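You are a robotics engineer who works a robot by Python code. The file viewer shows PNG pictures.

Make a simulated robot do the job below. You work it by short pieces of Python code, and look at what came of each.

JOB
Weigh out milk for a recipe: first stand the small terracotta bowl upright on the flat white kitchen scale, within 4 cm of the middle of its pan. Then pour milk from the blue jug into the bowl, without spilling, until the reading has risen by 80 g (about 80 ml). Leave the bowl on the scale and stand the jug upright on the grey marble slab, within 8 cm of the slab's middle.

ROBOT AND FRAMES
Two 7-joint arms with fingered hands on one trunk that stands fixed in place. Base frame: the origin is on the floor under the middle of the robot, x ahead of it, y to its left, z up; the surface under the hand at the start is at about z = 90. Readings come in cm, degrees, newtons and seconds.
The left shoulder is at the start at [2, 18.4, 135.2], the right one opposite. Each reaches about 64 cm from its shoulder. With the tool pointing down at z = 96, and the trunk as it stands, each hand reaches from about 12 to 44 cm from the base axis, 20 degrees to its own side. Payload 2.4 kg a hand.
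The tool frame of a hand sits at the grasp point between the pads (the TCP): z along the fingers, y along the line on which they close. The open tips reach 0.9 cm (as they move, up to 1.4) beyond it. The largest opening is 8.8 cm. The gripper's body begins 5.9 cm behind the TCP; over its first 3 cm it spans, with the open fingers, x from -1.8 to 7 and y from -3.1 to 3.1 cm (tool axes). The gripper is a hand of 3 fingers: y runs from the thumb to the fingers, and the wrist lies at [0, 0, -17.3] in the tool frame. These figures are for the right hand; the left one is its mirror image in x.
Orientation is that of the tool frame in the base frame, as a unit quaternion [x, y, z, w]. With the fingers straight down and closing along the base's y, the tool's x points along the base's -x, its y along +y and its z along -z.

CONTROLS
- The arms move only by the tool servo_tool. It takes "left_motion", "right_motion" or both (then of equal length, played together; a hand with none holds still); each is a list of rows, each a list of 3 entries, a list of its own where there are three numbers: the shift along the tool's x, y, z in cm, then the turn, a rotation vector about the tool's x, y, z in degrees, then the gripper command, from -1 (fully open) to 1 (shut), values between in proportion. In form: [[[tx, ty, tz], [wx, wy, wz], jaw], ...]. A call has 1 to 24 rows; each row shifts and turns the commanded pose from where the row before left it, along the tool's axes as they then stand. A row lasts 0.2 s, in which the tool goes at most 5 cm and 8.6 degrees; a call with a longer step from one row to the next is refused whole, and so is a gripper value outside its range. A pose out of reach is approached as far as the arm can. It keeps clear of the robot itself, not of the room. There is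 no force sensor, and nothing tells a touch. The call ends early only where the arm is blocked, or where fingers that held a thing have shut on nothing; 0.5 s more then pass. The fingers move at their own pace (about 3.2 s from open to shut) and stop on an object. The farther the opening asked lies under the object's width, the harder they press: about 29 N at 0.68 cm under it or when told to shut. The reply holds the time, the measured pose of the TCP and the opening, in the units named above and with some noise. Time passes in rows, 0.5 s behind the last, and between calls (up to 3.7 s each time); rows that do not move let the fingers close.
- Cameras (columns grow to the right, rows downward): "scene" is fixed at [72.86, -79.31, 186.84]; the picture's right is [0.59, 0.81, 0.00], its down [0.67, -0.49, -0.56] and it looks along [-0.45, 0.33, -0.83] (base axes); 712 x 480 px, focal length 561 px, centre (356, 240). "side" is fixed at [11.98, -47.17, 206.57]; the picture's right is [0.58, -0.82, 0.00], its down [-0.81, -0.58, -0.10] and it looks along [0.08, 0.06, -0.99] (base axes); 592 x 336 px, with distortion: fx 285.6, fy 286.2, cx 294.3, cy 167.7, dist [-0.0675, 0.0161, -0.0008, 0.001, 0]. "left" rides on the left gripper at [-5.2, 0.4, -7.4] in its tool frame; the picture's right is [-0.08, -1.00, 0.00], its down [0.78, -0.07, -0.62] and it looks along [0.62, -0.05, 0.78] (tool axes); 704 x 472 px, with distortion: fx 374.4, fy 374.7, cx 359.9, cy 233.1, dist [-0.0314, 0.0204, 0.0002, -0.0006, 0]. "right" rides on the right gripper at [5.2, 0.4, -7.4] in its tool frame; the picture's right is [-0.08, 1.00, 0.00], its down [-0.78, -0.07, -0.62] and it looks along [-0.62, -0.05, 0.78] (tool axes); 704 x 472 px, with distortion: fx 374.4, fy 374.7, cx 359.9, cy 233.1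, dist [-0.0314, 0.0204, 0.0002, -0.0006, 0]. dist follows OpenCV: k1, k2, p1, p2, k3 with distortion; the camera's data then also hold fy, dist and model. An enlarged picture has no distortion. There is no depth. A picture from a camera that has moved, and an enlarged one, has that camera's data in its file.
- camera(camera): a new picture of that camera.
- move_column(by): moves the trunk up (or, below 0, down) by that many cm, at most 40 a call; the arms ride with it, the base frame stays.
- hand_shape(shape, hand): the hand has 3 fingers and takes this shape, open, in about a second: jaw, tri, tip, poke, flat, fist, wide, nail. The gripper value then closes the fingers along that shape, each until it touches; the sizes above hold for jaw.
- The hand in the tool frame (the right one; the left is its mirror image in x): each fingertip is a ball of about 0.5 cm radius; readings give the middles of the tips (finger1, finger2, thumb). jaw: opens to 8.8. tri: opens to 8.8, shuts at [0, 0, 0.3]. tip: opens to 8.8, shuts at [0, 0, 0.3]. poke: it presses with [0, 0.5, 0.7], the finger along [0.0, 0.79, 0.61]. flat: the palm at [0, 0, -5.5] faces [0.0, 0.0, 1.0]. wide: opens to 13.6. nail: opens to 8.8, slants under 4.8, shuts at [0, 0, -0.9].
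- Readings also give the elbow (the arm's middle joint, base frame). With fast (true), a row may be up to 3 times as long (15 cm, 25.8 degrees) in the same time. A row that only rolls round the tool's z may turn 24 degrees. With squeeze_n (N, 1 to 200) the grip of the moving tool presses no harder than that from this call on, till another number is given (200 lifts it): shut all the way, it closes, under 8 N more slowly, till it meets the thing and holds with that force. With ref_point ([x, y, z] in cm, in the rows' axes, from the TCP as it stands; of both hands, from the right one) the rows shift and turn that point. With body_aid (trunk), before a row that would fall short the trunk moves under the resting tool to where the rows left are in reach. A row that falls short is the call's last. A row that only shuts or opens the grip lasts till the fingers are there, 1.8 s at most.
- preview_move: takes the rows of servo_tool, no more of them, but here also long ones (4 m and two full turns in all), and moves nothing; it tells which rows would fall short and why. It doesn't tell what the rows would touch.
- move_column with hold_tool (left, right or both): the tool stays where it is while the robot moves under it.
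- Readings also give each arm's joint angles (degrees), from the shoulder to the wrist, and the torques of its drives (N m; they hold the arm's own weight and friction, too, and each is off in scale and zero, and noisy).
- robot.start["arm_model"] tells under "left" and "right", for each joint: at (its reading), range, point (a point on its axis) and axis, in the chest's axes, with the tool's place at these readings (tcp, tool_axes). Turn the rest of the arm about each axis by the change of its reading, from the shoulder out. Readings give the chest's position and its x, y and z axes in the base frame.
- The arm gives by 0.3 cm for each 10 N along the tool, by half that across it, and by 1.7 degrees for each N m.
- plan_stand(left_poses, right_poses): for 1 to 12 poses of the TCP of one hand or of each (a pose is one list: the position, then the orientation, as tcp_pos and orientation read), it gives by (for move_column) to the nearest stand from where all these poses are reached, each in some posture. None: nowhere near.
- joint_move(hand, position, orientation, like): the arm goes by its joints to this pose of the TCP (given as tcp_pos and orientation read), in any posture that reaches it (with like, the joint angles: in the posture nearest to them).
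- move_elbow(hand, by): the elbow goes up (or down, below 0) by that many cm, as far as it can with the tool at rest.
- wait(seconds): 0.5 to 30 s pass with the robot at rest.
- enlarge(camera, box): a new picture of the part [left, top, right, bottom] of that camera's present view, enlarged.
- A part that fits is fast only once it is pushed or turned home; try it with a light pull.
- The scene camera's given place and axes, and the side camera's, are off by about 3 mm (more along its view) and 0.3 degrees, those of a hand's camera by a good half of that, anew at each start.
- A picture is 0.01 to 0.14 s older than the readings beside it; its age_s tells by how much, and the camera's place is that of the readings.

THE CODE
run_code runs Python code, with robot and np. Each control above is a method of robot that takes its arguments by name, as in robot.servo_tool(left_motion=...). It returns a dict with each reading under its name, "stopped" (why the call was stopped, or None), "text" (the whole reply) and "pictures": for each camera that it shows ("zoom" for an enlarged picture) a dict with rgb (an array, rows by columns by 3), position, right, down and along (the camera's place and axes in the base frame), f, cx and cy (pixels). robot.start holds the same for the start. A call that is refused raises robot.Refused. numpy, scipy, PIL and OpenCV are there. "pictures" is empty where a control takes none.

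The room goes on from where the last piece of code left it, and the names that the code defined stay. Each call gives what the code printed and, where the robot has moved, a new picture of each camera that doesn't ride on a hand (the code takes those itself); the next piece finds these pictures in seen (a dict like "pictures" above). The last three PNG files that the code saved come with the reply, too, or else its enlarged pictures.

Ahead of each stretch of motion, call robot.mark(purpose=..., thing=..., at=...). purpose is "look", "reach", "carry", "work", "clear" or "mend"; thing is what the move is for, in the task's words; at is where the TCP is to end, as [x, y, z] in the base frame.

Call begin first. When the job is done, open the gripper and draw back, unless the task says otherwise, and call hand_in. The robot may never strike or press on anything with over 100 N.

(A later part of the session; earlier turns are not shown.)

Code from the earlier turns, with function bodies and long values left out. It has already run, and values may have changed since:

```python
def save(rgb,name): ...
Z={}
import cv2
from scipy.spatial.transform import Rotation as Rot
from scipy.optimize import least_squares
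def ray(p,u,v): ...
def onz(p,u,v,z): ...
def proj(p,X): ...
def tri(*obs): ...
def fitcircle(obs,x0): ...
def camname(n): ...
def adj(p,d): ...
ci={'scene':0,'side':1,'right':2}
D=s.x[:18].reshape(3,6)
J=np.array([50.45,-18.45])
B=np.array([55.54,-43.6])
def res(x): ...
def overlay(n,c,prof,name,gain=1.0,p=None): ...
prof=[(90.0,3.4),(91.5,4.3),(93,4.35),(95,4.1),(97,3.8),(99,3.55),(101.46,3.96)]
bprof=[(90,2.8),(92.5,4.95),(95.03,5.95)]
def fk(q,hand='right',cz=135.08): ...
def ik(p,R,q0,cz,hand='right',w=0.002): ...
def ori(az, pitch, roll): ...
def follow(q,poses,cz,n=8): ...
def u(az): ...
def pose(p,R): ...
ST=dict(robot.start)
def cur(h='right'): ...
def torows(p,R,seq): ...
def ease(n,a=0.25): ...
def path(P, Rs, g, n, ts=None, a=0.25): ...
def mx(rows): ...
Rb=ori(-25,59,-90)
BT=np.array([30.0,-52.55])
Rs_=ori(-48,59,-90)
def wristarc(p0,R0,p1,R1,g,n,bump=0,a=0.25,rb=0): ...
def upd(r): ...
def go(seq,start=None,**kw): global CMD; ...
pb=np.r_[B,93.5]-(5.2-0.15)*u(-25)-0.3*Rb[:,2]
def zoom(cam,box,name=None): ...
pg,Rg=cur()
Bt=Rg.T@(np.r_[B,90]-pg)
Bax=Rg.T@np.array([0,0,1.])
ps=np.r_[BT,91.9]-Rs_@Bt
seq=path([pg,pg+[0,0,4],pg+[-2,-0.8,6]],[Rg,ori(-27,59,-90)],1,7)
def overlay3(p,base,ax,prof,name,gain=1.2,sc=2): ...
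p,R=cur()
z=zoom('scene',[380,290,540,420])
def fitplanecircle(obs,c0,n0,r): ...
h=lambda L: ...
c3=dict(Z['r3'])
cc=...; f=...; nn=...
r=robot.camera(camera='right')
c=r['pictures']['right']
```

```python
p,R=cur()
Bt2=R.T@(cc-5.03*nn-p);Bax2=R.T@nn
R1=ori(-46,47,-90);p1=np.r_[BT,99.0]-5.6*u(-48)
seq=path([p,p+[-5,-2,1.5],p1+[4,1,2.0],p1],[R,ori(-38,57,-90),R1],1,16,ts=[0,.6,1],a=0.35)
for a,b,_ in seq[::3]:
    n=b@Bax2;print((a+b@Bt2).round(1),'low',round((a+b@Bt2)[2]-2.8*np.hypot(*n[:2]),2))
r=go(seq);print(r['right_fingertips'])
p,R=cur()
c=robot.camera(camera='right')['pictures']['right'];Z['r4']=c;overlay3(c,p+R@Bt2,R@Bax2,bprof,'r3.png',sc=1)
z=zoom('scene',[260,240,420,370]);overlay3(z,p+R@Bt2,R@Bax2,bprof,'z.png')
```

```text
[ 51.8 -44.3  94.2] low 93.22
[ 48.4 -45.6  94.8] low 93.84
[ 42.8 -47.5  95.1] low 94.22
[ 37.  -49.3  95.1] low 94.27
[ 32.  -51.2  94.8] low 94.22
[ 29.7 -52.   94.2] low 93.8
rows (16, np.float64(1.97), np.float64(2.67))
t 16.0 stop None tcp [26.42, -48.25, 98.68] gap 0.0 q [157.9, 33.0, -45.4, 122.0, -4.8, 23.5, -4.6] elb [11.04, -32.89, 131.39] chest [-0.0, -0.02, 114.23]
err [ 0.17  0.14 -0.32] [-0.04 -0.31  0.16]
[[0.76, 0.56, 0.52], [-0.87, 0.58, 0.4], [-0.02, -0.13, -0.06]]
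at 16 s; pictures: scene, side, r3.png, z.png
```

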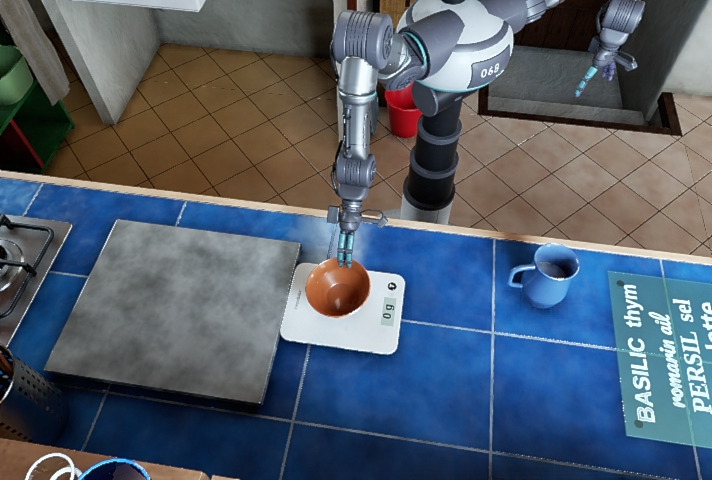

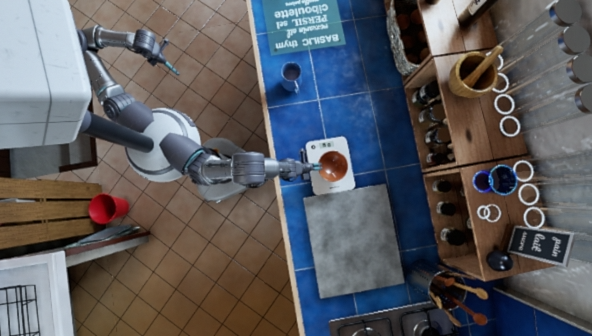

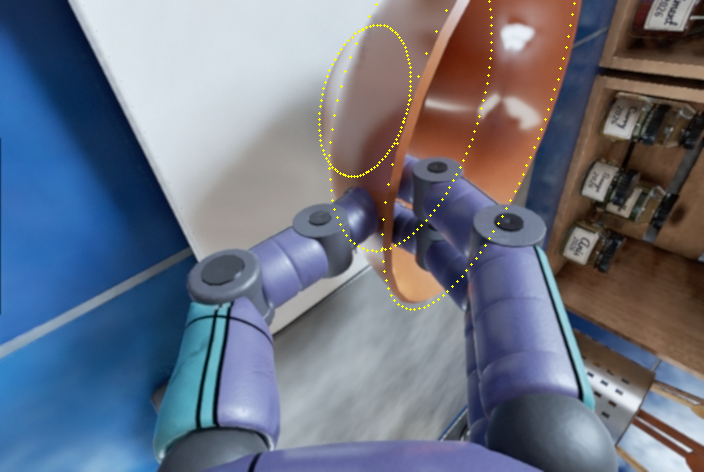

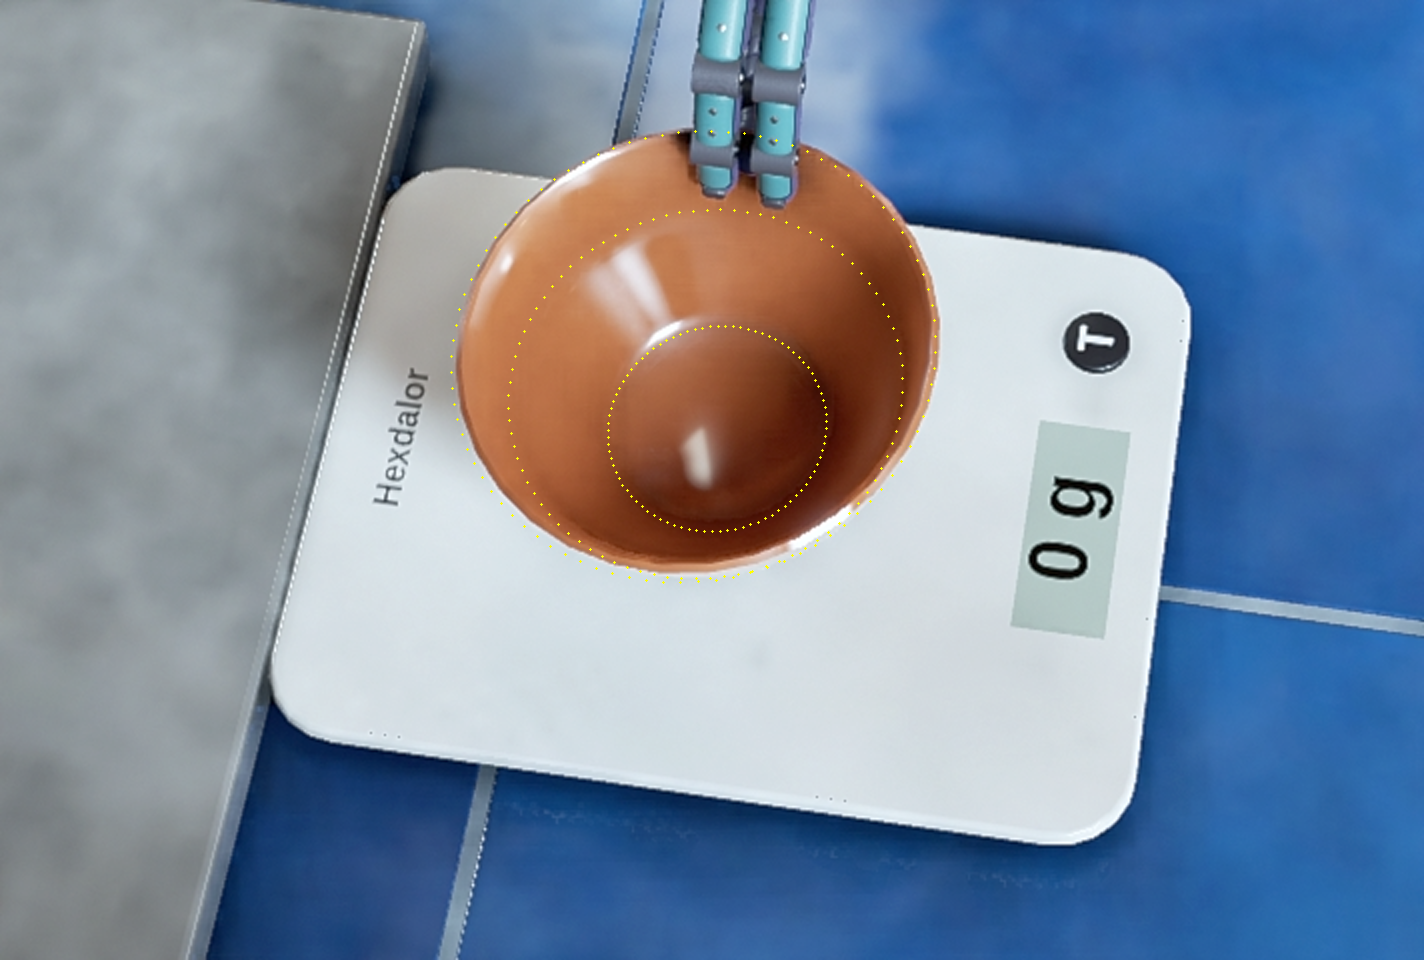

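```python
p,R=cur();n=R@Bax2
ax=np.cross(n,[0,0,1]);R2=Rot.from_rotvec(ax/np.linalg.norm(ax)*np.arccos(n[2])*0.9).as_matrix()@R
p2=np.r_[BT+[0.1,0.1],91.85]-R2@Bt2;print(p2)
robot.mark(purpose='carry',thing='small terracotta bowl',at=[float(v) for v in p2.round(1)])
r=go(path([p,p2],[R,R2],1,7,ts=[0,.8],a=0.4))
p,R=cur()
z=zoom('scene',[260,240,420,370]);overlay3(z,p+R@Bt2,R@Bax2,bprof,'z.png',sc=1)
```

```text
[ 26.4145471  -48.2359039   95.97805307]
rows (7, np.float64(0.54), np.float64(1.9))
t 17.6 stop None tcp [26.32, -48.4, 95.86] gap 0.02 q [147.5, 36.8, -40.6, 123.6, -2.5, 40.8, -6.1] elb [13.3, -34.24, 128.54] chest [-0.0, -0.02, 114.23]
err [-0.09 -0.16 -0.12] [ 0.38 -0.17  0.13]
at 18 s; pictures: scene, side, z.png
```

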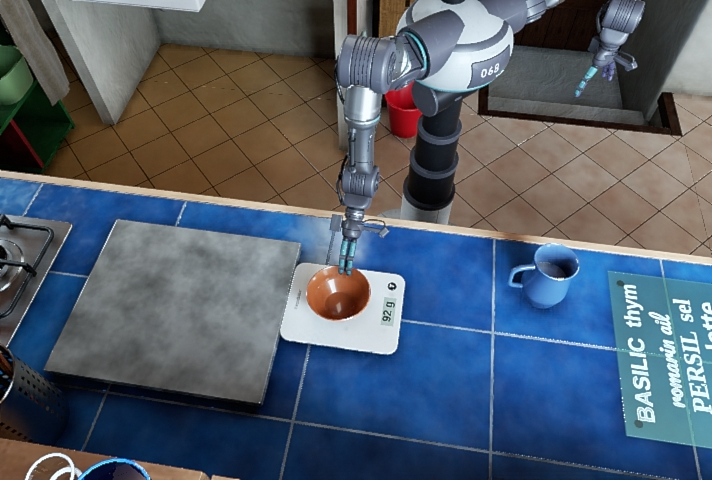

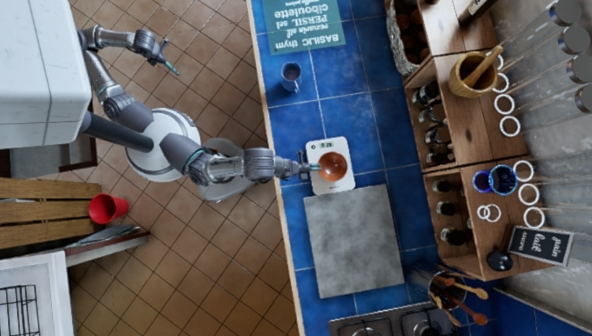

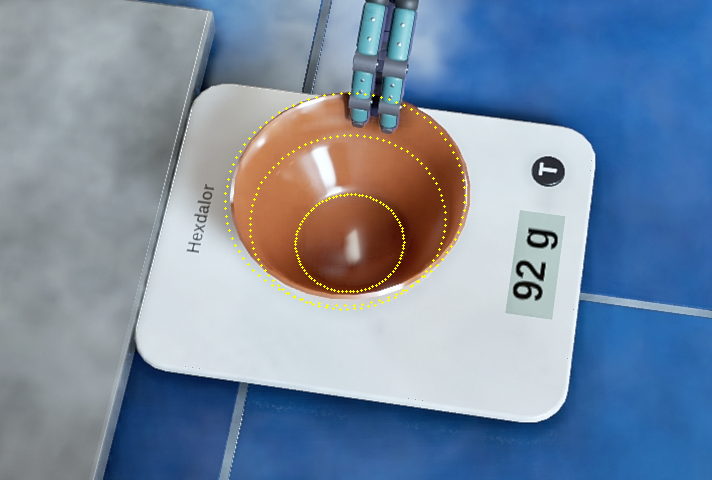

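```python
Rj=ori(-33,8,0);pj=np.r_[J,96.5]+1.3*Rj[:,2]
HP=np.array([[x,y,z_] for x in(-1.4,1.4) for y in(-5.6,-4.4,4.4,5.5) for z_ in(0.9,-1.5,-3)]+[[x,y,z_] for x in(-1.8,7) for y in(-3.1,3.1) for z_ in(-6.3,-9)]+[[-4.5,y,z_] for y in(-2,2) for z_ in(-9,-13)])
t=np.linspace(0,2*np.pi,40)
JP=np.vstack([np.stack([J[0]+r_*np.cos(t),J[1]+r_*np.sin(t),z_+0*t],1) for z_,r_ in prof]+[np.array([np.r_[J,z_]+r_*u(-123) for r_,z_ in[(5,100.2),(6.5,100),(7.9,98.6),(7.8,97),(7.6,95.5),(7.4,94)]])])
def clear(seq): return [round(float(np.min(np.linalg.norm((a+HP@b.T)[:,None]-JP[None],axis=2))),1) for a,b,_ in seq]
p,R=cur()
back=p-3.2*R[:,2]+[0,0,1.0]
prej=pj-8.5*Rj[:,2]
s1=[(p,R,0.35)]+path([p,back],[R,R],0.1,4)
s2=path([back,back+[2,6,3],[39,-31,101],prej-5*Rj[:,2]+[-1,-2,0],prej],[R,ori(-43,27,-45),Rj],-1,18,ts=[0,.5,.97])
for a,b,_ in s2[::2]: print(a.round(1),np.linalg.norm(a-17.3*b[:,2]-[2,-18.4,114.2]).round(1),(a+HP@b.T)[:,2].min().round(1))
print(clear(s2));rows=torows(p,R,s1+s2);print(mx(rows))
print(robot.preview_move(right_motion=torows(p,R,s1+s2+[(pj,Rj,-1)]))['text'])
```

```text
[ 24.9 -46.   99.2] 22.9 94.3
[ 26.4 -43.4 100. ] 21.6 95.0
[ 29.2 -39.2 100.6] 20.6 95.3
[ 32.1 -34.9 100.6] 20.8 95.4
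[ 34.8 -30.4 100.3] 22.4 95.5
[ 37.1 -25.7  99.8] 24.0 95.7
[ 39.3 -21.   99.1] 26.8 95.9
[ 41.6 -16.6  98.2] 30.5 95.4
[ 43.8 -14.6  97.6] 33.6 94.4
[23.6, 22.6, 21.1, 19.1, 17.1, 15.3, 13.5, 10.9, 8.6, 7.0, 6.5, 4.8, 3.9, 3.7, 3.9, 4.2, 4.1, 3.8]
(23, np.float64(2.62), np.float64(6.75))
every row is in reach
right fingertips at the last pose, as now bent (base frame): [[51.8, -20.1, 97.0], [51.6, -19.9, 95.5], [51.6, -19.1, 96.3]]
at 18 s; pictures: scene, side
```

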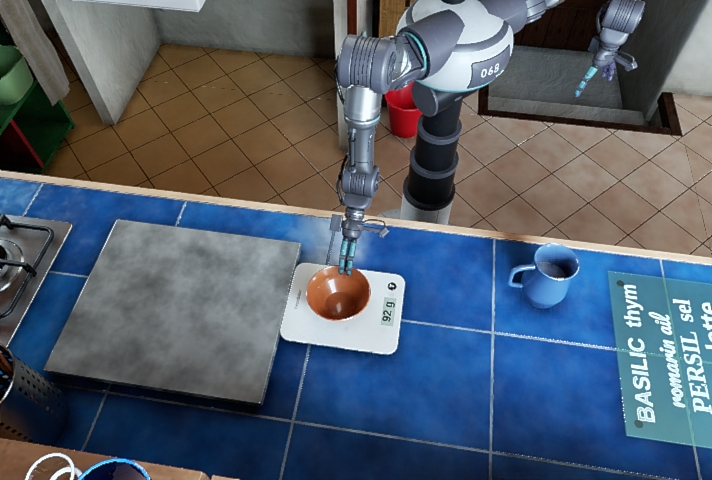

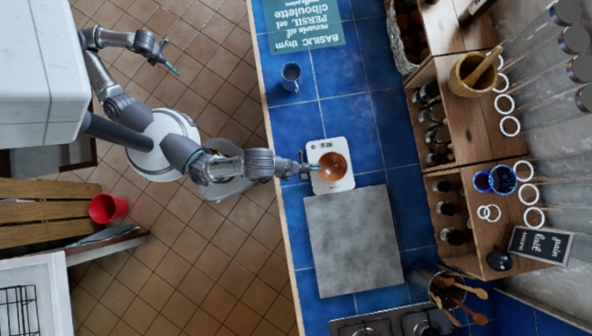

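```python
robot.mark(purpose='clear',thing='small terracotta bowl',at=[float(v) for v in back.round(1)])
r=go(s1)
p,R=cur()
s2=path([p,p+[4,4,3],[41,-33,101],prej-5*Rj[:,2]+[-1.5,-2,0],prej],[R,ori(-43,29,-45),Rj],-1,16,ts=[0,.5,.99])
print(clear(s2),mx(torows(p,R,s2)))
pv=robot.preview_move(right_motion=torows(p,R,s2))['text'];print(pv)
if pv.startswith('every') and min(clear(s2))>2.5 and r['right_finger_gap']>2:
    robot.mark(purpose='reach',thing='blue jug',at=[float(v) for v in pj.round(1)])
    r=go(s2);print(r['right_fingertips'])
    c=robot.camera(camera='right')['pictures']['right'];Z['r5']=c;overlay(None,J,prof,'r5.png',1.3,p=c)
    Z['b1']=zoom('scene',[260,240,420,370],'b1.png')
    Z['j1']=zoom('side',[240,45,330,110],'j1.png')
```

```text
rows (5, np.float64(1.19), np.float64(0.0))
t 20.1 stop None tcp [24.78, -46.52, 99.09] gap 3.94 q [155.8, 29.9, -45.6, 132.8, -3.2, 40.4, -5.3] elb [11.68, -31.8, 131.73] chest [-0.0, -0.01, 114.23]
err [0.08 0.05 0.17] [-0.08 -0.09 -0.11]
[23.3, 21.8, 19.7, 17.1, 14.8, 12.9, 10.2, 7.4, 5.6, 5.3, 3.7, 3.2, 3.6, 4.1, 4.1, 3.8] (16, np.float64(2.96), np.float64(7.36))
every row is in reach
right fingertips at the last pose, as now bent (base frame): [[43.5, -17.0, 98.1], [43.4, -16.9, 96.5], [46.0, -12.7, 97.3]]
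rows (16, np.float64(2.96), np.float64(7.36))
t 23.6 stop None tcp [44.68, -14.81, 97.48] gap 8.77 q [105.6, -1.1, 30.6, 97.7, 41.5, 94.4, 61.8] elb [25.35, -16.41, 118.37] chest [0.01, -0.0, 114.23]
err [ 0.21 -0.24 -0.02] [-0.14  0.16 -0.26]
[[0.78, 4.88, 0.41], [-0.74, 4.92, 0.38], [0.03, -4.94, 0.28]]
at 24 s; pictures: scene, side, r5.png, b1.png, j1.png
```

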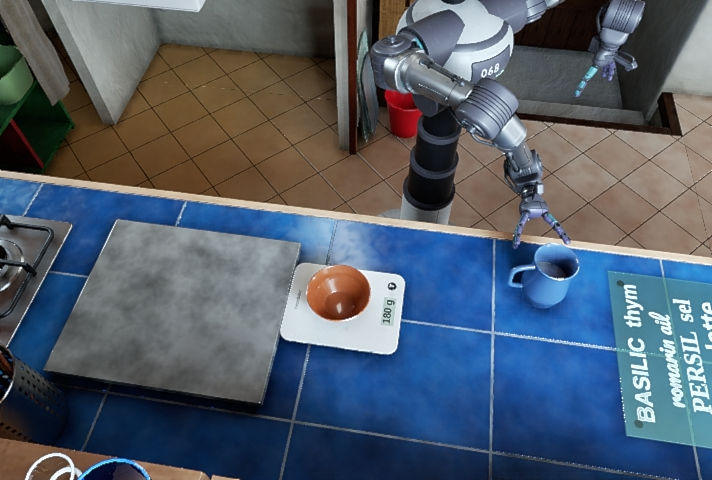

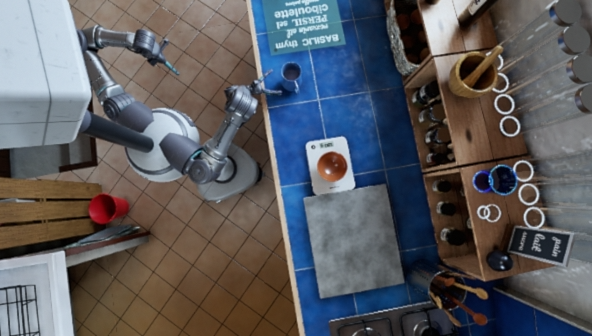

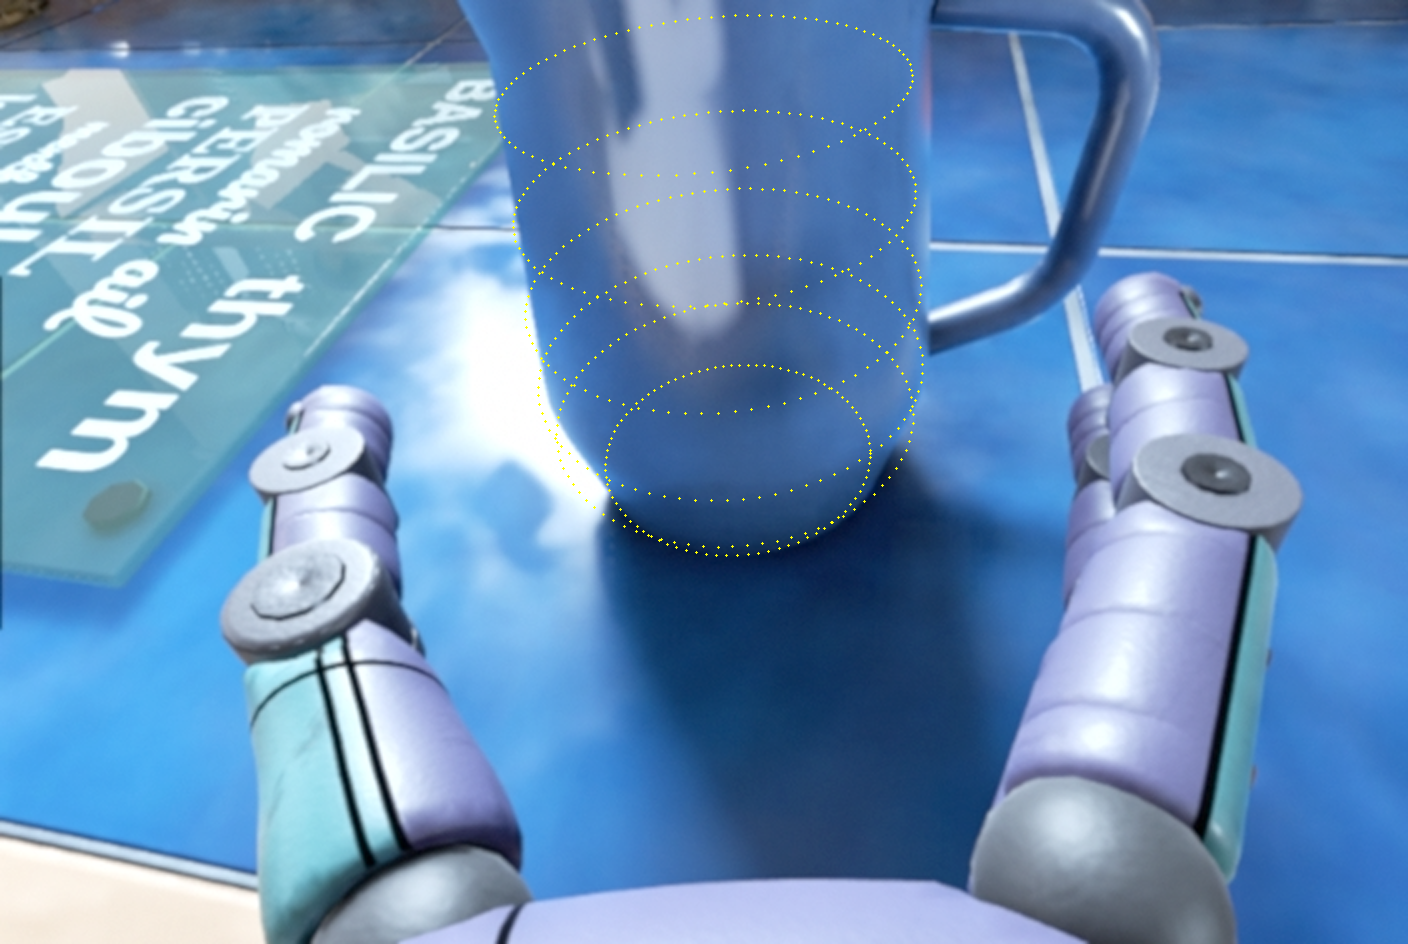

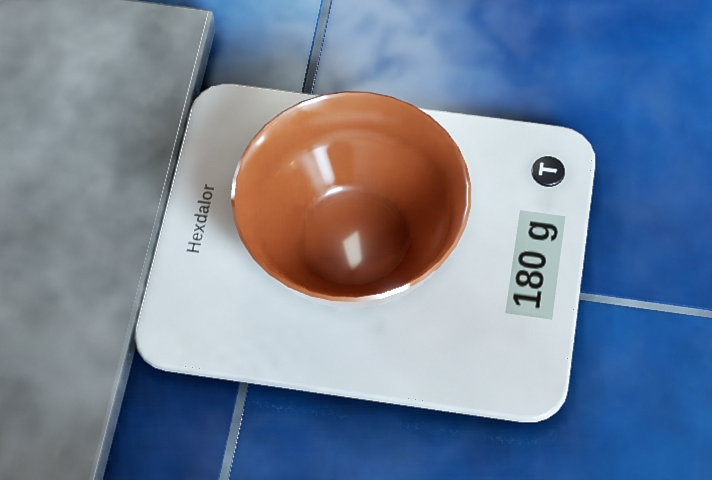

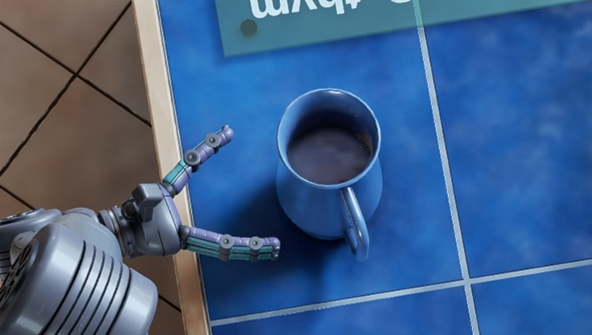

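```python
p,R=cur()
def ontoolx(c,a,b,x,p,R):
    o,d=ray(c,a,b);o=R.T@(o-p);d=R.T@d;return (o+d*(x-o[0])/d[0]).round(2)
c=Z['r5']
print('thumb',[ontoolx(c,a/2,b/2,x,p,R) for a,b,x in[(300,583,.75),(305,453,.65),(345,425,0),(522,850,0),(400,600,0)]])
print('f1',[ontoolx(c,a/2,b/2,x,p,R) for a,b,x in[(1213,472,1.5),(1187,339,1.4),(1143,315,.8),(1005,780,.8),(1100,530,.8)]])
print('top',[ontoolx(Z['j1'],a,b,x,p,R) for a,b,x in[(169,186,0),(194,157,.7),(214,140,.6),(227,132,0),(186,238,.8),(226,241,1.5),(256,243,1.4),(273,244,.8),(176,210,1)]])
# silhouette fit of the jug in the hand camera
for row,(l,r_) in {100:(499,931),200:(515,929),300:(531,929),380:(545,929)}.items():
    o,d1=ray(c,l/2,row/2+8);_,d2=ray(c,r_/2,row/2-8)
    e=[]
    for d in(d1,d2):
        s=((J-o[:2])@d[:2])/(d[:2]@d[:2]);q=o+s*d;e.append((round(np.linalg.norm(q[:2]-J),2),round(q[2],1)))
    print(row,e)
# handle hole in its plane
for a,b in[(940,25),(1085,45),(1098,110),(1045,265),(935,315),(1000,290),(1020,28)]:
    o,d=ray(c,a/2,b/2);n=u(-33);q=o+d*((np.r_[J,0]-o)@n)/(d@n);print('hole r',round((q[:2]-J)@u(-123)[:2],2),'z',round(q[2],2))
zs=zoom('side',[300,130,370,200],'b2.png');Z['b2']=zs
print(fitcircle([(Z['b1'],[(231,200),(470,190),(355,91),(350,301),(270,118),(440,123),(262,268),(440,262)])],[30,-52,96.9,5.95]))
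def circ_at(p_,pts,z_):
    Q=np.array([onz(p_,a,b,z_)[:2] for a,b in pts]);s=least_squares(lambda x:np.linalg.norm(Q-x[:2],axis=1)-x[2],np.r_[Q.mean(0),5]);return s.x.round(2)
print(circ_at(Z['b1'],[(231,200),(470,190),(355,91),(350,301),(270,118),(440,123),(262,268),(440,262)],96.93))
```

```text
thumb [array([ 0.75, -3.54, -3.23]), array([ 0.65, -4.48, -1.16]), array([ 0.  , -4.91,  0.34]), array([ 0.  , -1.37, -5.21]), array([ 0.  , -3.07, -2.8 ])]
f1 [array([ 1.5 ,  3.73, -3.42]), array([ 1.4 ,  4.55, -1.39]), array([0.8 , 4.99, 0.2 ]), array([ 0.8 ,  1.8 , -5.29]), array([ 0.8 ,  3.15, -3.24])]
top [array([ 0.  , -2.36, -5.77]), array([ 0.7 , -3.71, -3.21]), array([ 0.6 , -4.61, -1.21]), array([-0.  , -5.22,  0.14]), array([ 0.8 ,  2.4 , -6.15]), array([ 1.5 ,  3.86, -3.45]), array([ 1.4 ,  4.69, -1.29]), array([0.8 , 4.95, 0.07]), array([ 1.  ,  0.1 , -6.11])]
100 [(np.float64(3.46), np.float64(99.1)), (np.float64(3.86), np.float64(99.0))]
200 [(np.float64(3.68), np.float64(97.4)), (np.float64(4.01), np.float64(97.3))]
300 [(np.float64(3.94), np.float64(95.4)), (np.float64(4.24), np.float64(95.3))]
380 [(np.float64(4.17), np.float64(93.4)), (np.float64(4.46), np.float64(93.4))]
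hole r 4.02 z 99.52
hole r 6.51 z 99.01
hole r 7.03 z 97.9
hole r 6.79 z 94.77
hole r 4.64 z 93.71
hole r 5.96 z 94.23
hole r 5.36 z 99.37
(array([ 72.69, -79.37, 187.11,   0.  ]), array([ 0.,  0.,  0.,  0.,  0.,  0.,  0., -0.]))
[ 30.1  -52.39   5.94]
at 24 s; pictures: b2.png
```

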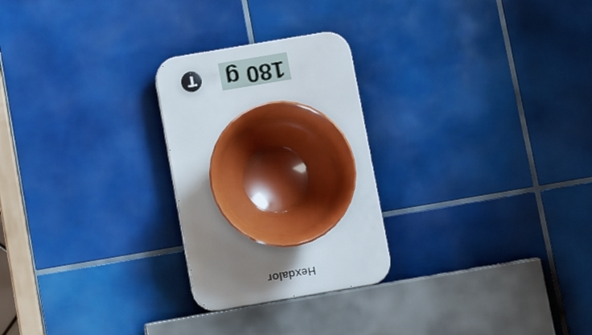

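```python
BC=np.array([30.1,-52.4])
pj=np.r_[J,96.35]+0.2*Rj[:,2]+0.1*Rj[:,1]
robot.mark(purpose='reach',thing='blue jug',at=[float(v) for v in pj.round(1)])
p,R=cur()
r=go(path([p,pj],[R,Rj],-1,8,a=0.4));print(r['right_fingertips'])
p,R=cur();e=R.T@(pj-p);print(e)
Z['j2']=zoom('side',[255,50,325,105]);overlay(None,J,[prof[-1]],'j2.png',1.3,p=Z['j2'])
if np.abs(e).max()<0.3:
    r=go([(p,R,1)]*2);print(r['right_fingertips'])
    c=robot.camera(camera='right')['pictures']['right'];Z['r6']=c;save(c['rgb'],'r6.png')
    Z['j3']=zoom('side',[255,50,325,105]);overlay(None,J,[prof[-1]],'j3.png',1.3,p=Z['j3'])
```

```text
rows (8, np.float64(1.25), np.float64(0.06))
t 25.6 stop None tcp [50.39, -18.4, 96.29] gap 8.77 q [100.5, 2.3, 26.0, 80.5, 36.1, 80.1, 56.7] elb [25.97, -18.6, 116.06] chest [0.01, -0.0, 114.23]
err [-0.17  0.24 -0.03] [0.01 0.03 0.06]
[[0.78, 4.88, 0.41], [-0.74, 4.92, 0.38], [0.03, -4.94, 0.28]]
[0.07032482 0.10955211 0.26829577]
rows (2, np.float64(0.0), np.float64(0.0))
t 27.2 stop None tcp [50.38, -18.5, 96.17] gap 7.1 q [100.6, 2.5, 25.9, 80.8, 35.9, 80.0, 56.9] elb [26.21, -18.42, 116.28] chest [-0.0, -0.01, 114.23]
err [-0.01 -0.1  -0.12] [-0.   -0.09  0.33]
[[0.8, 4.0, 0.34], [-0.82, 4.23, 0.4], [0.04, -4.5, 0.23]]
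at 27 s; pictures: scene, side, j2.png, r6.png, j3.png
```

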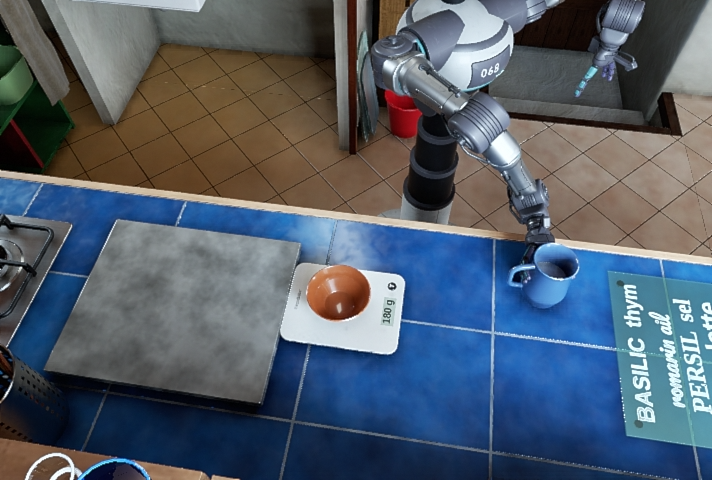

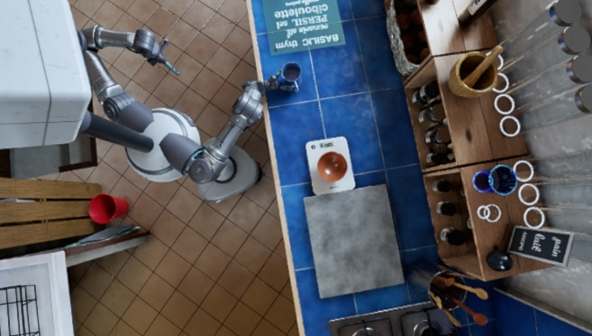

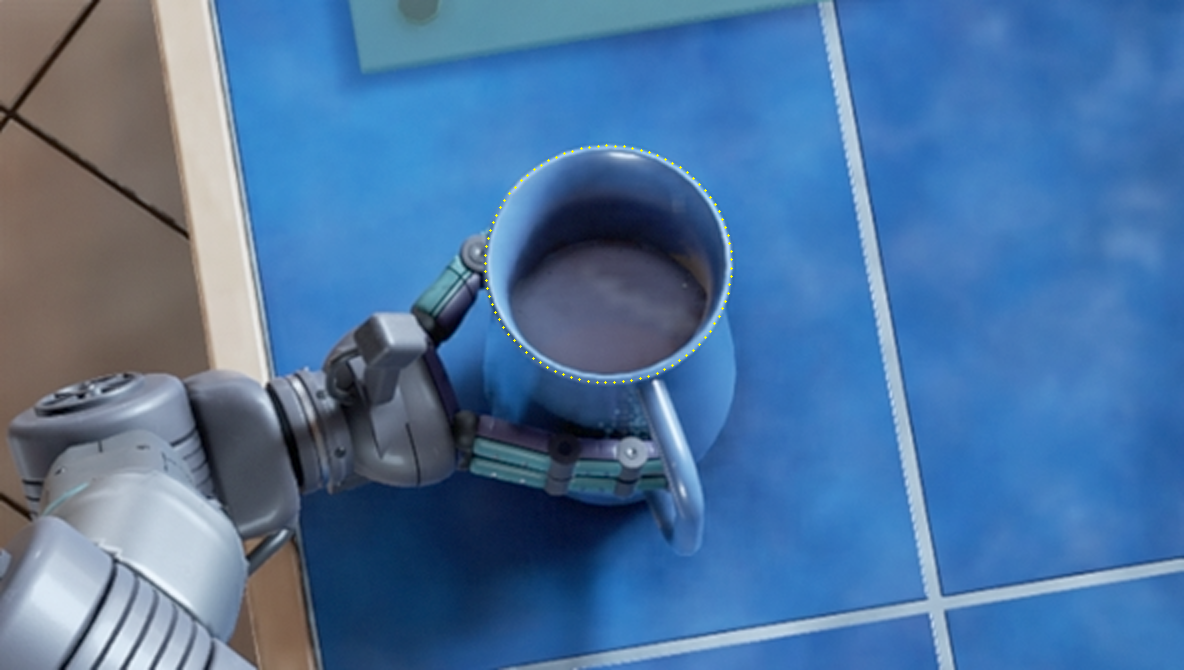

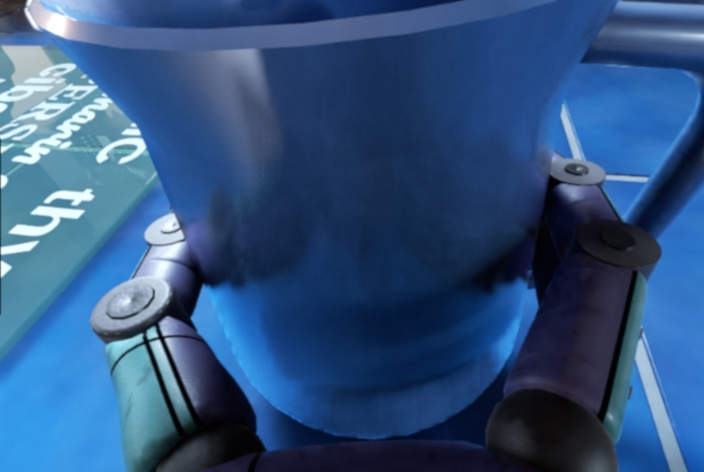

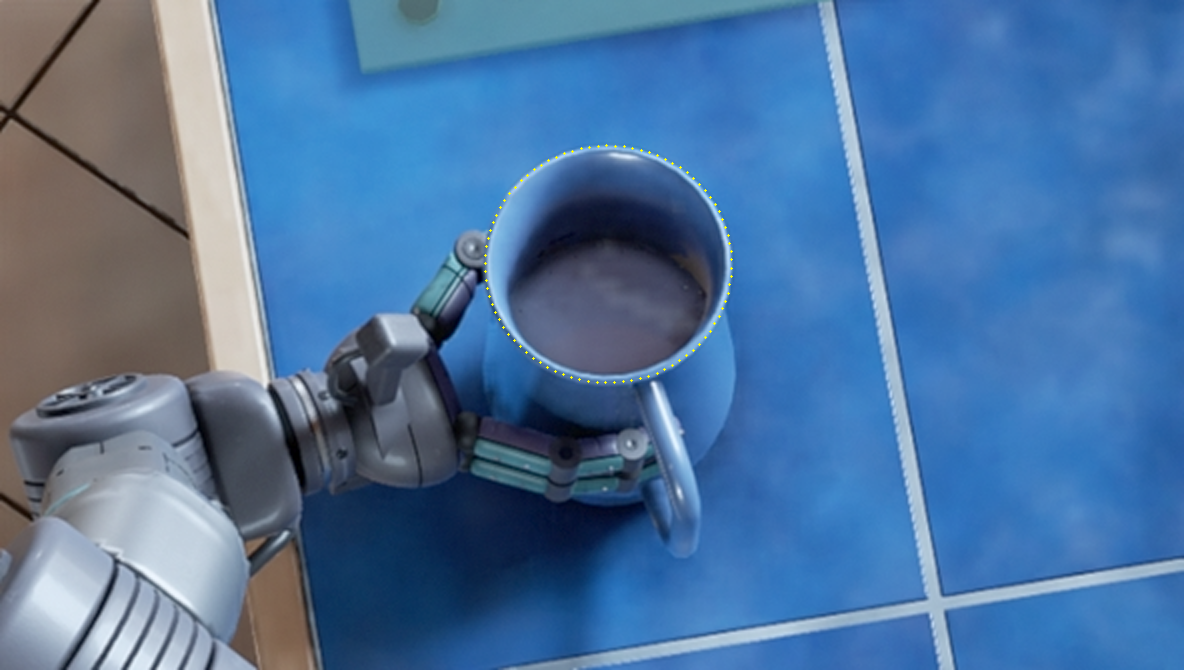

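```python
pg,Rg=cur()
Jt=Rg.T@(np.r_[J,90]-pg);Jax=Rg.T@np.array([0,0,1.]);Jdir=Rg.T@u(57)
Lip=Jt+11.46*Jax+3.9*Jdir
robot.mark(purpose='carry',thing='blue jug',at=[25,-57,101])
r=go(path([pg,pg+[0,0,3],pg+[-0.5,-1.2,5]],[Rg,Rg],1,7,a=0.45));print(r['right_fingertips'],r['right_joint torques'])
p,R=cur()
c=robot.camera(camera='right')['pictures']['right'];Z['r7']=c;save(np.vstack([Z['r6']['rgb'],c['rgb']]),'cmp.png')
z=zoom('scene',[480,200,630,320]);overlay3(z,p+R@Jt,R@Jax,[prof[0],prof[2],prof[-1]],'z.png',sc=1)
# pour model
zi=np.array([0.4,2.3,5,7,9,10,11.46]);ri=np.array([3.35,4.05,3.8,3.55,3.35,3.4,3.72])
g=np.mgrid[-4.1:4.1:0.08,-4.1:4.1:0.08,0.44:11.46:0.08].reshape(3,-1).T
g=g[np.hypot(g[:,0],g[:,1])<np.interp(g[:,2],zi,ri)];dv=0.08**3
print('V0',[(h_,round((g[:,2]<h_).sum()*dv)) for h_ in(5.0,5.3,5.6)])
def Vmax(a):
    a=np.radians(a);return ((g[:,2]-11.46)*np.cos(a)-(g[:,0]-3.72)*np.sin(a)<0).sum()*dv
print([(a,round(Vmax(a))) for a in range(46,86,3)])
```

```text
rows (7, np.float64(1.1), np.float64(0.0))
t 28.8 stop None tcp [49.99, -19.69, 101.09] gap 7.04 q [111.1, 6.5, 26.6, 90.6, 37.3, 80.0, 54.7] elb [25.16, -19.99, 120.9] chest [0.05, -0.02, 114.23]
err [ 0.11  0.01 -0.08] [ 0.09  0.07 -0.26]
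[[0.8, 4.0, 0.34], [-0.82, 4.23, 0.4], [0.04, -4.5, 0.23]] [9.79, 0.24, 1.07, -2.76, -0.6, 0.89, -0.05]
V0 [(5.0, 211), (5.3, 225), (5.6, 239)]
[(46, 315), (49, 296), (52, 274), (55, 249), (58, 222), (61, 193), (64, 166), (67, 139), (70, 113), (73, 89), (76, 67), (79, 48), (82, 30), (85, 16)]
at 29 s; pictures: scene, side, cmp.png, z.png
```

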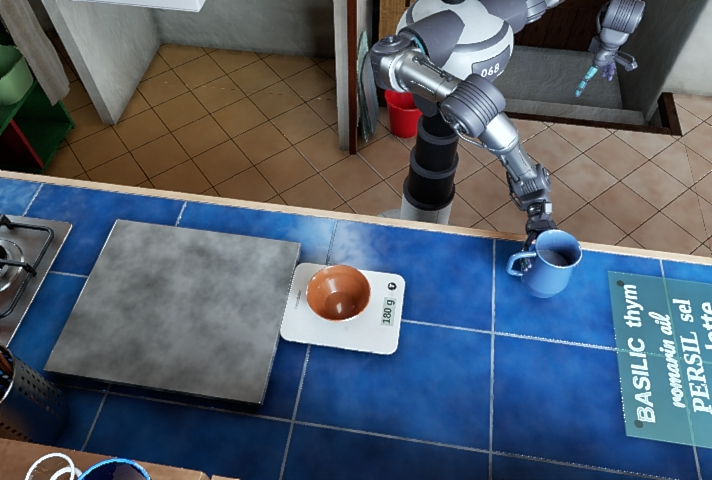

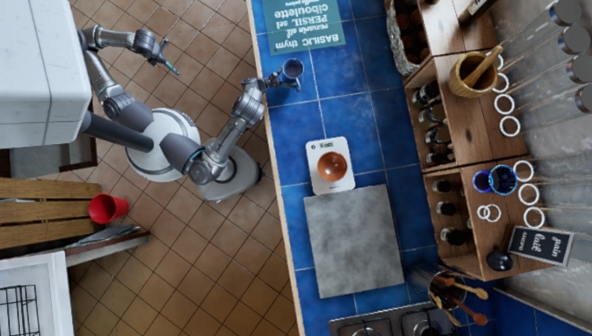

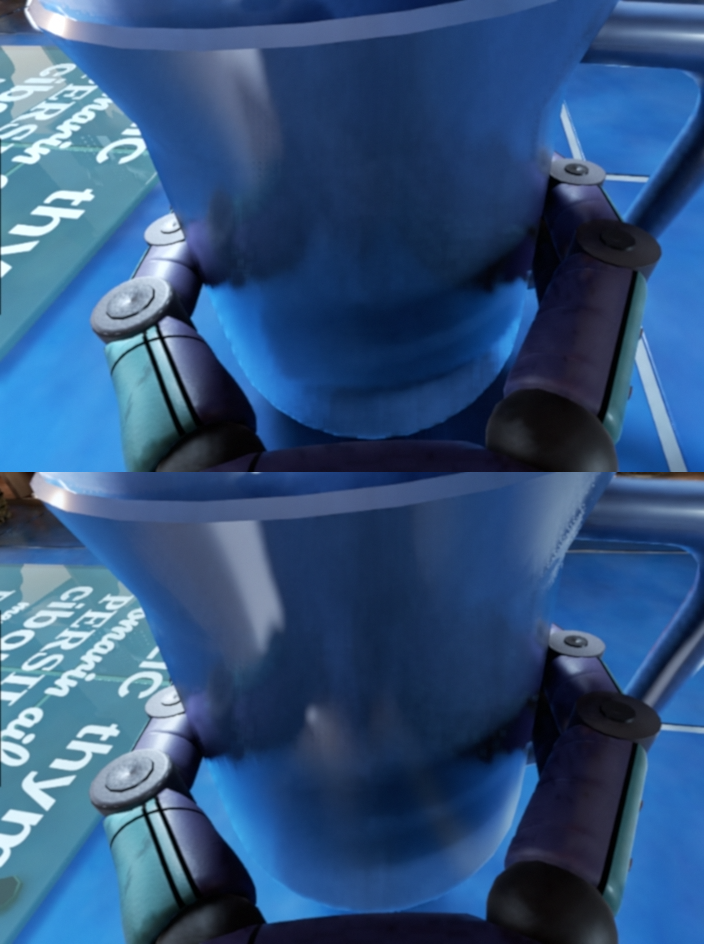

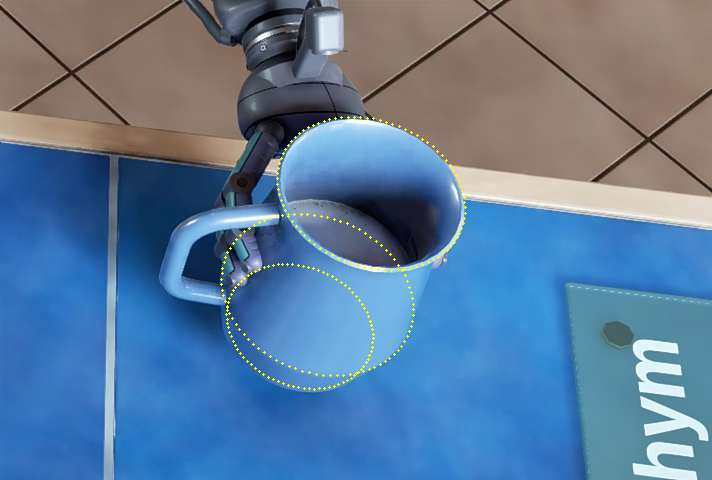

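```python
AZ=-50;pd_=u(AZ+90)
Rup=Rot.from_rotvec([0,0,np.radians(AZ+33)]).as_matrix()@Rg
e2=np.cross(Jax,Jdir);t=np.linspace(0,2*np.pi,48)
zo=[0,2.3,5,7,9,10,11.46];ro=[3.5,4.35,4.1,3.85,3.65,3.65,3.96]
body=np.vstack([Jt+h_*Jax+np.interp(h_,zo,ro)*(np.cos(t)[:,None]*Jdir+np.sin(t)[:,None]*e2) for h_ in np.arange(0,11.5,.45)])
th=np.array([[0,-4.5,.25],[0,-4.55,-.5],[0,-4.6,-1.25],[0,-4.2,-2.3],[0,-3.9,-3.4],[0,-3,-4.7],[0,-2.2,-6]])
pts_=np.vstack([body,th]);rad=np.r_[np.zeros(len(body)),[.55,.6,.65,.65,.75,.8,1.1]]
rim=np.stack([BC[0]+5.9*np.cos(np.linspace(0,6.283,120)),BC[1]+5.9*np.sin(np.linspace(0,6.283,120)),np.full(120,96.95)],1)
def pourpose(a,zl,backoff=2.2):
    R=Rot.from_rotvec(-np.radians(a)*u(AZ)).as_matrix()@Rup
    return np.r_[BC,zl]-backoff*pd_-R@Lip,R
def gapto(p,R):
    W=p+pts_@R.T;return float((np.linalg.norm(W[:,None]-rim[None],axis=2).min(1)-rad).min()),float(W[:,2].min())
for a in(0,15,30,40,45,50,55,60,65,70,75):
    for zl in np.arange(113,97,-.1):
        if gapto(*pourpose(a,zl))[0]<1.0:break
    print(a,round(zl,1),pourpose(a,zl)[0].round(1),round(gapto(*pourpose(a,zl))[1],1))
```

```text
0 109.4 [ 25.3 -56.3 104.1] 97.9
15 108.8 [ 24.4 -57.1 104.7] 97.8
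30 105.9 [ 23.7 -57.7 103.3] 96.2
40 103.3 [ 23.5 -57.9 101.8] 94.8
45 102.6 [ 23.4 -58.  101.7] 94.8
50 102.3 [ 23.3 -58.  101.9] 95.2
55 102.0 [ 23.3 -58.  102.2] 95.8
60 101.5 [ 23.4 -58.  102.3] 96.1
65 101.1 [ 23.4 -58.  102.5] 96.6
70 100.5 [ 23.5 -57.9 102.4] 96.9
75 99.9 [ 23.7 -57.7 102.4] 97.1
at 29 s; pictures: none, as the robot has not moved
```

```python
def zl_of(a): return float(np.interp(a,[0,15,30,40,45,50,55,60,65,70,75],[110.6,109.5,106.7,104.4,103.4,102.7,102.15,101.65,101.2,100.65,100.1]))
def PP(a): return pourpose(a,zl_of(a))
p,R=cur()
pa,Ra=PP(12)
s1=path([p,p+[-1,-11,4],[40,-45,106.5],[31,-51.6,106.5],pa],[R,Rot.from_rotvec([0,0,np.radians(-14)]).as_matrix()@Rg,Ra],1,18,ts=[0,.78,1],a=0.35)
s2=[(*PP(12+33*s),1) for s in ease(9,0.3)]
print([round(gapto(a,b)[0],1) for a,b,_ in s1+s2],mx(torows(p,R,s1+s2)))
pv=robot.preview_move(right_motion=torows(p,R,s1[1::2]+s2+[(*PP(a),1) for a in(55,65,75)]))['text'];print(pv)
if pv.startswith('every'):
    robot.mark(purpose='carry',thing='blue jug',at=[float(v) for v in pa.round(1)])
    r=go(s1)
    robot.mark(purpose='work',thing='pour milk from the blue jug into the bowl',at=[float(v) for v in PP(65)[0].round(1)])
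    r=go(s2);print(r['right_fingertips'])
    def look(hand=True,side=True):
        p,R=cur()
        z=zoom('scene',[240,220,420,370]);overlay3(z,p+R@Jt,R@Jax,[prof[-1]],'z.png',sc=2)
        if side: z=zoom('side',[290,130,380,225]);overlay3(z,p+R@Jt,R@Jax,[prof[-1]],'zs.png',sc=2)
        if hand: c=robot.camera(camera='right')['pictures']['right'];save(c['rgb'],'h.png')
        print('tilt',np.degrees(np.arccos((R@Jax)[2])).round(2),'lip',(p+R@Lip).round(2))
    look()
```

```text
[27.5, 26.3, 24.6, 22.4, 19.7, 16.6, 13.4, 10.4, 7.3, 4.3, 2.9, 3.0, 2.9, 3.4, 2.8, 2.4, 2.0, 1.8, 1.7, 1.4, 1.2, 1.4, 1.5, 1.5, 1.6, 1.7, 1.7] (27, np.float64(3.47), np.float64(4.66))
every row is in reach
right fingertips at the last pose, as now bent (base frame): [[23.7, -58.4, 106.7], [22.3, -59.2, 106.5], [24.6, -57.2, 98.4]]
rows (18, np.float64(3.47), np.float64(3.61))
t 32.7 stop None tcp [24.52, -57.01, 105.39] gap 7.02 q [151.3, 40.4, -55.2, 117.1, -14.2, 68.6, 85.6] elb [11.42, -35.43, 128.37] chest [0.01, -0.06, 114.26]
err [-0.05 -0.01  0.02] [ 0.06 -0.23 -0.17]
rows (9, np.float64(0.59), np.float64(4.66))
t 35.4 stop None tcp [23.27, -58.13, 102.59] gap 7.0 q [132.3, 39.3, -51.0, 113.6, -5.5, 75.9, 63.4] elb [15.78, -34.98, 124.79] chest [0.01, -0.05, 114.26]
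err [-0.1  -0.13  0.12] [ 0.21  0.11 -0.21]
[[0.83, 3.88, 0.41], [-0.75, 4.13, 0.44], [0.04, -4.5, 0.23]]
tilt 44.95 lip [ 28.33 -53.96 103.52]
at 35 s; pictures: scene, side, z.png, zs.png, h.png
```

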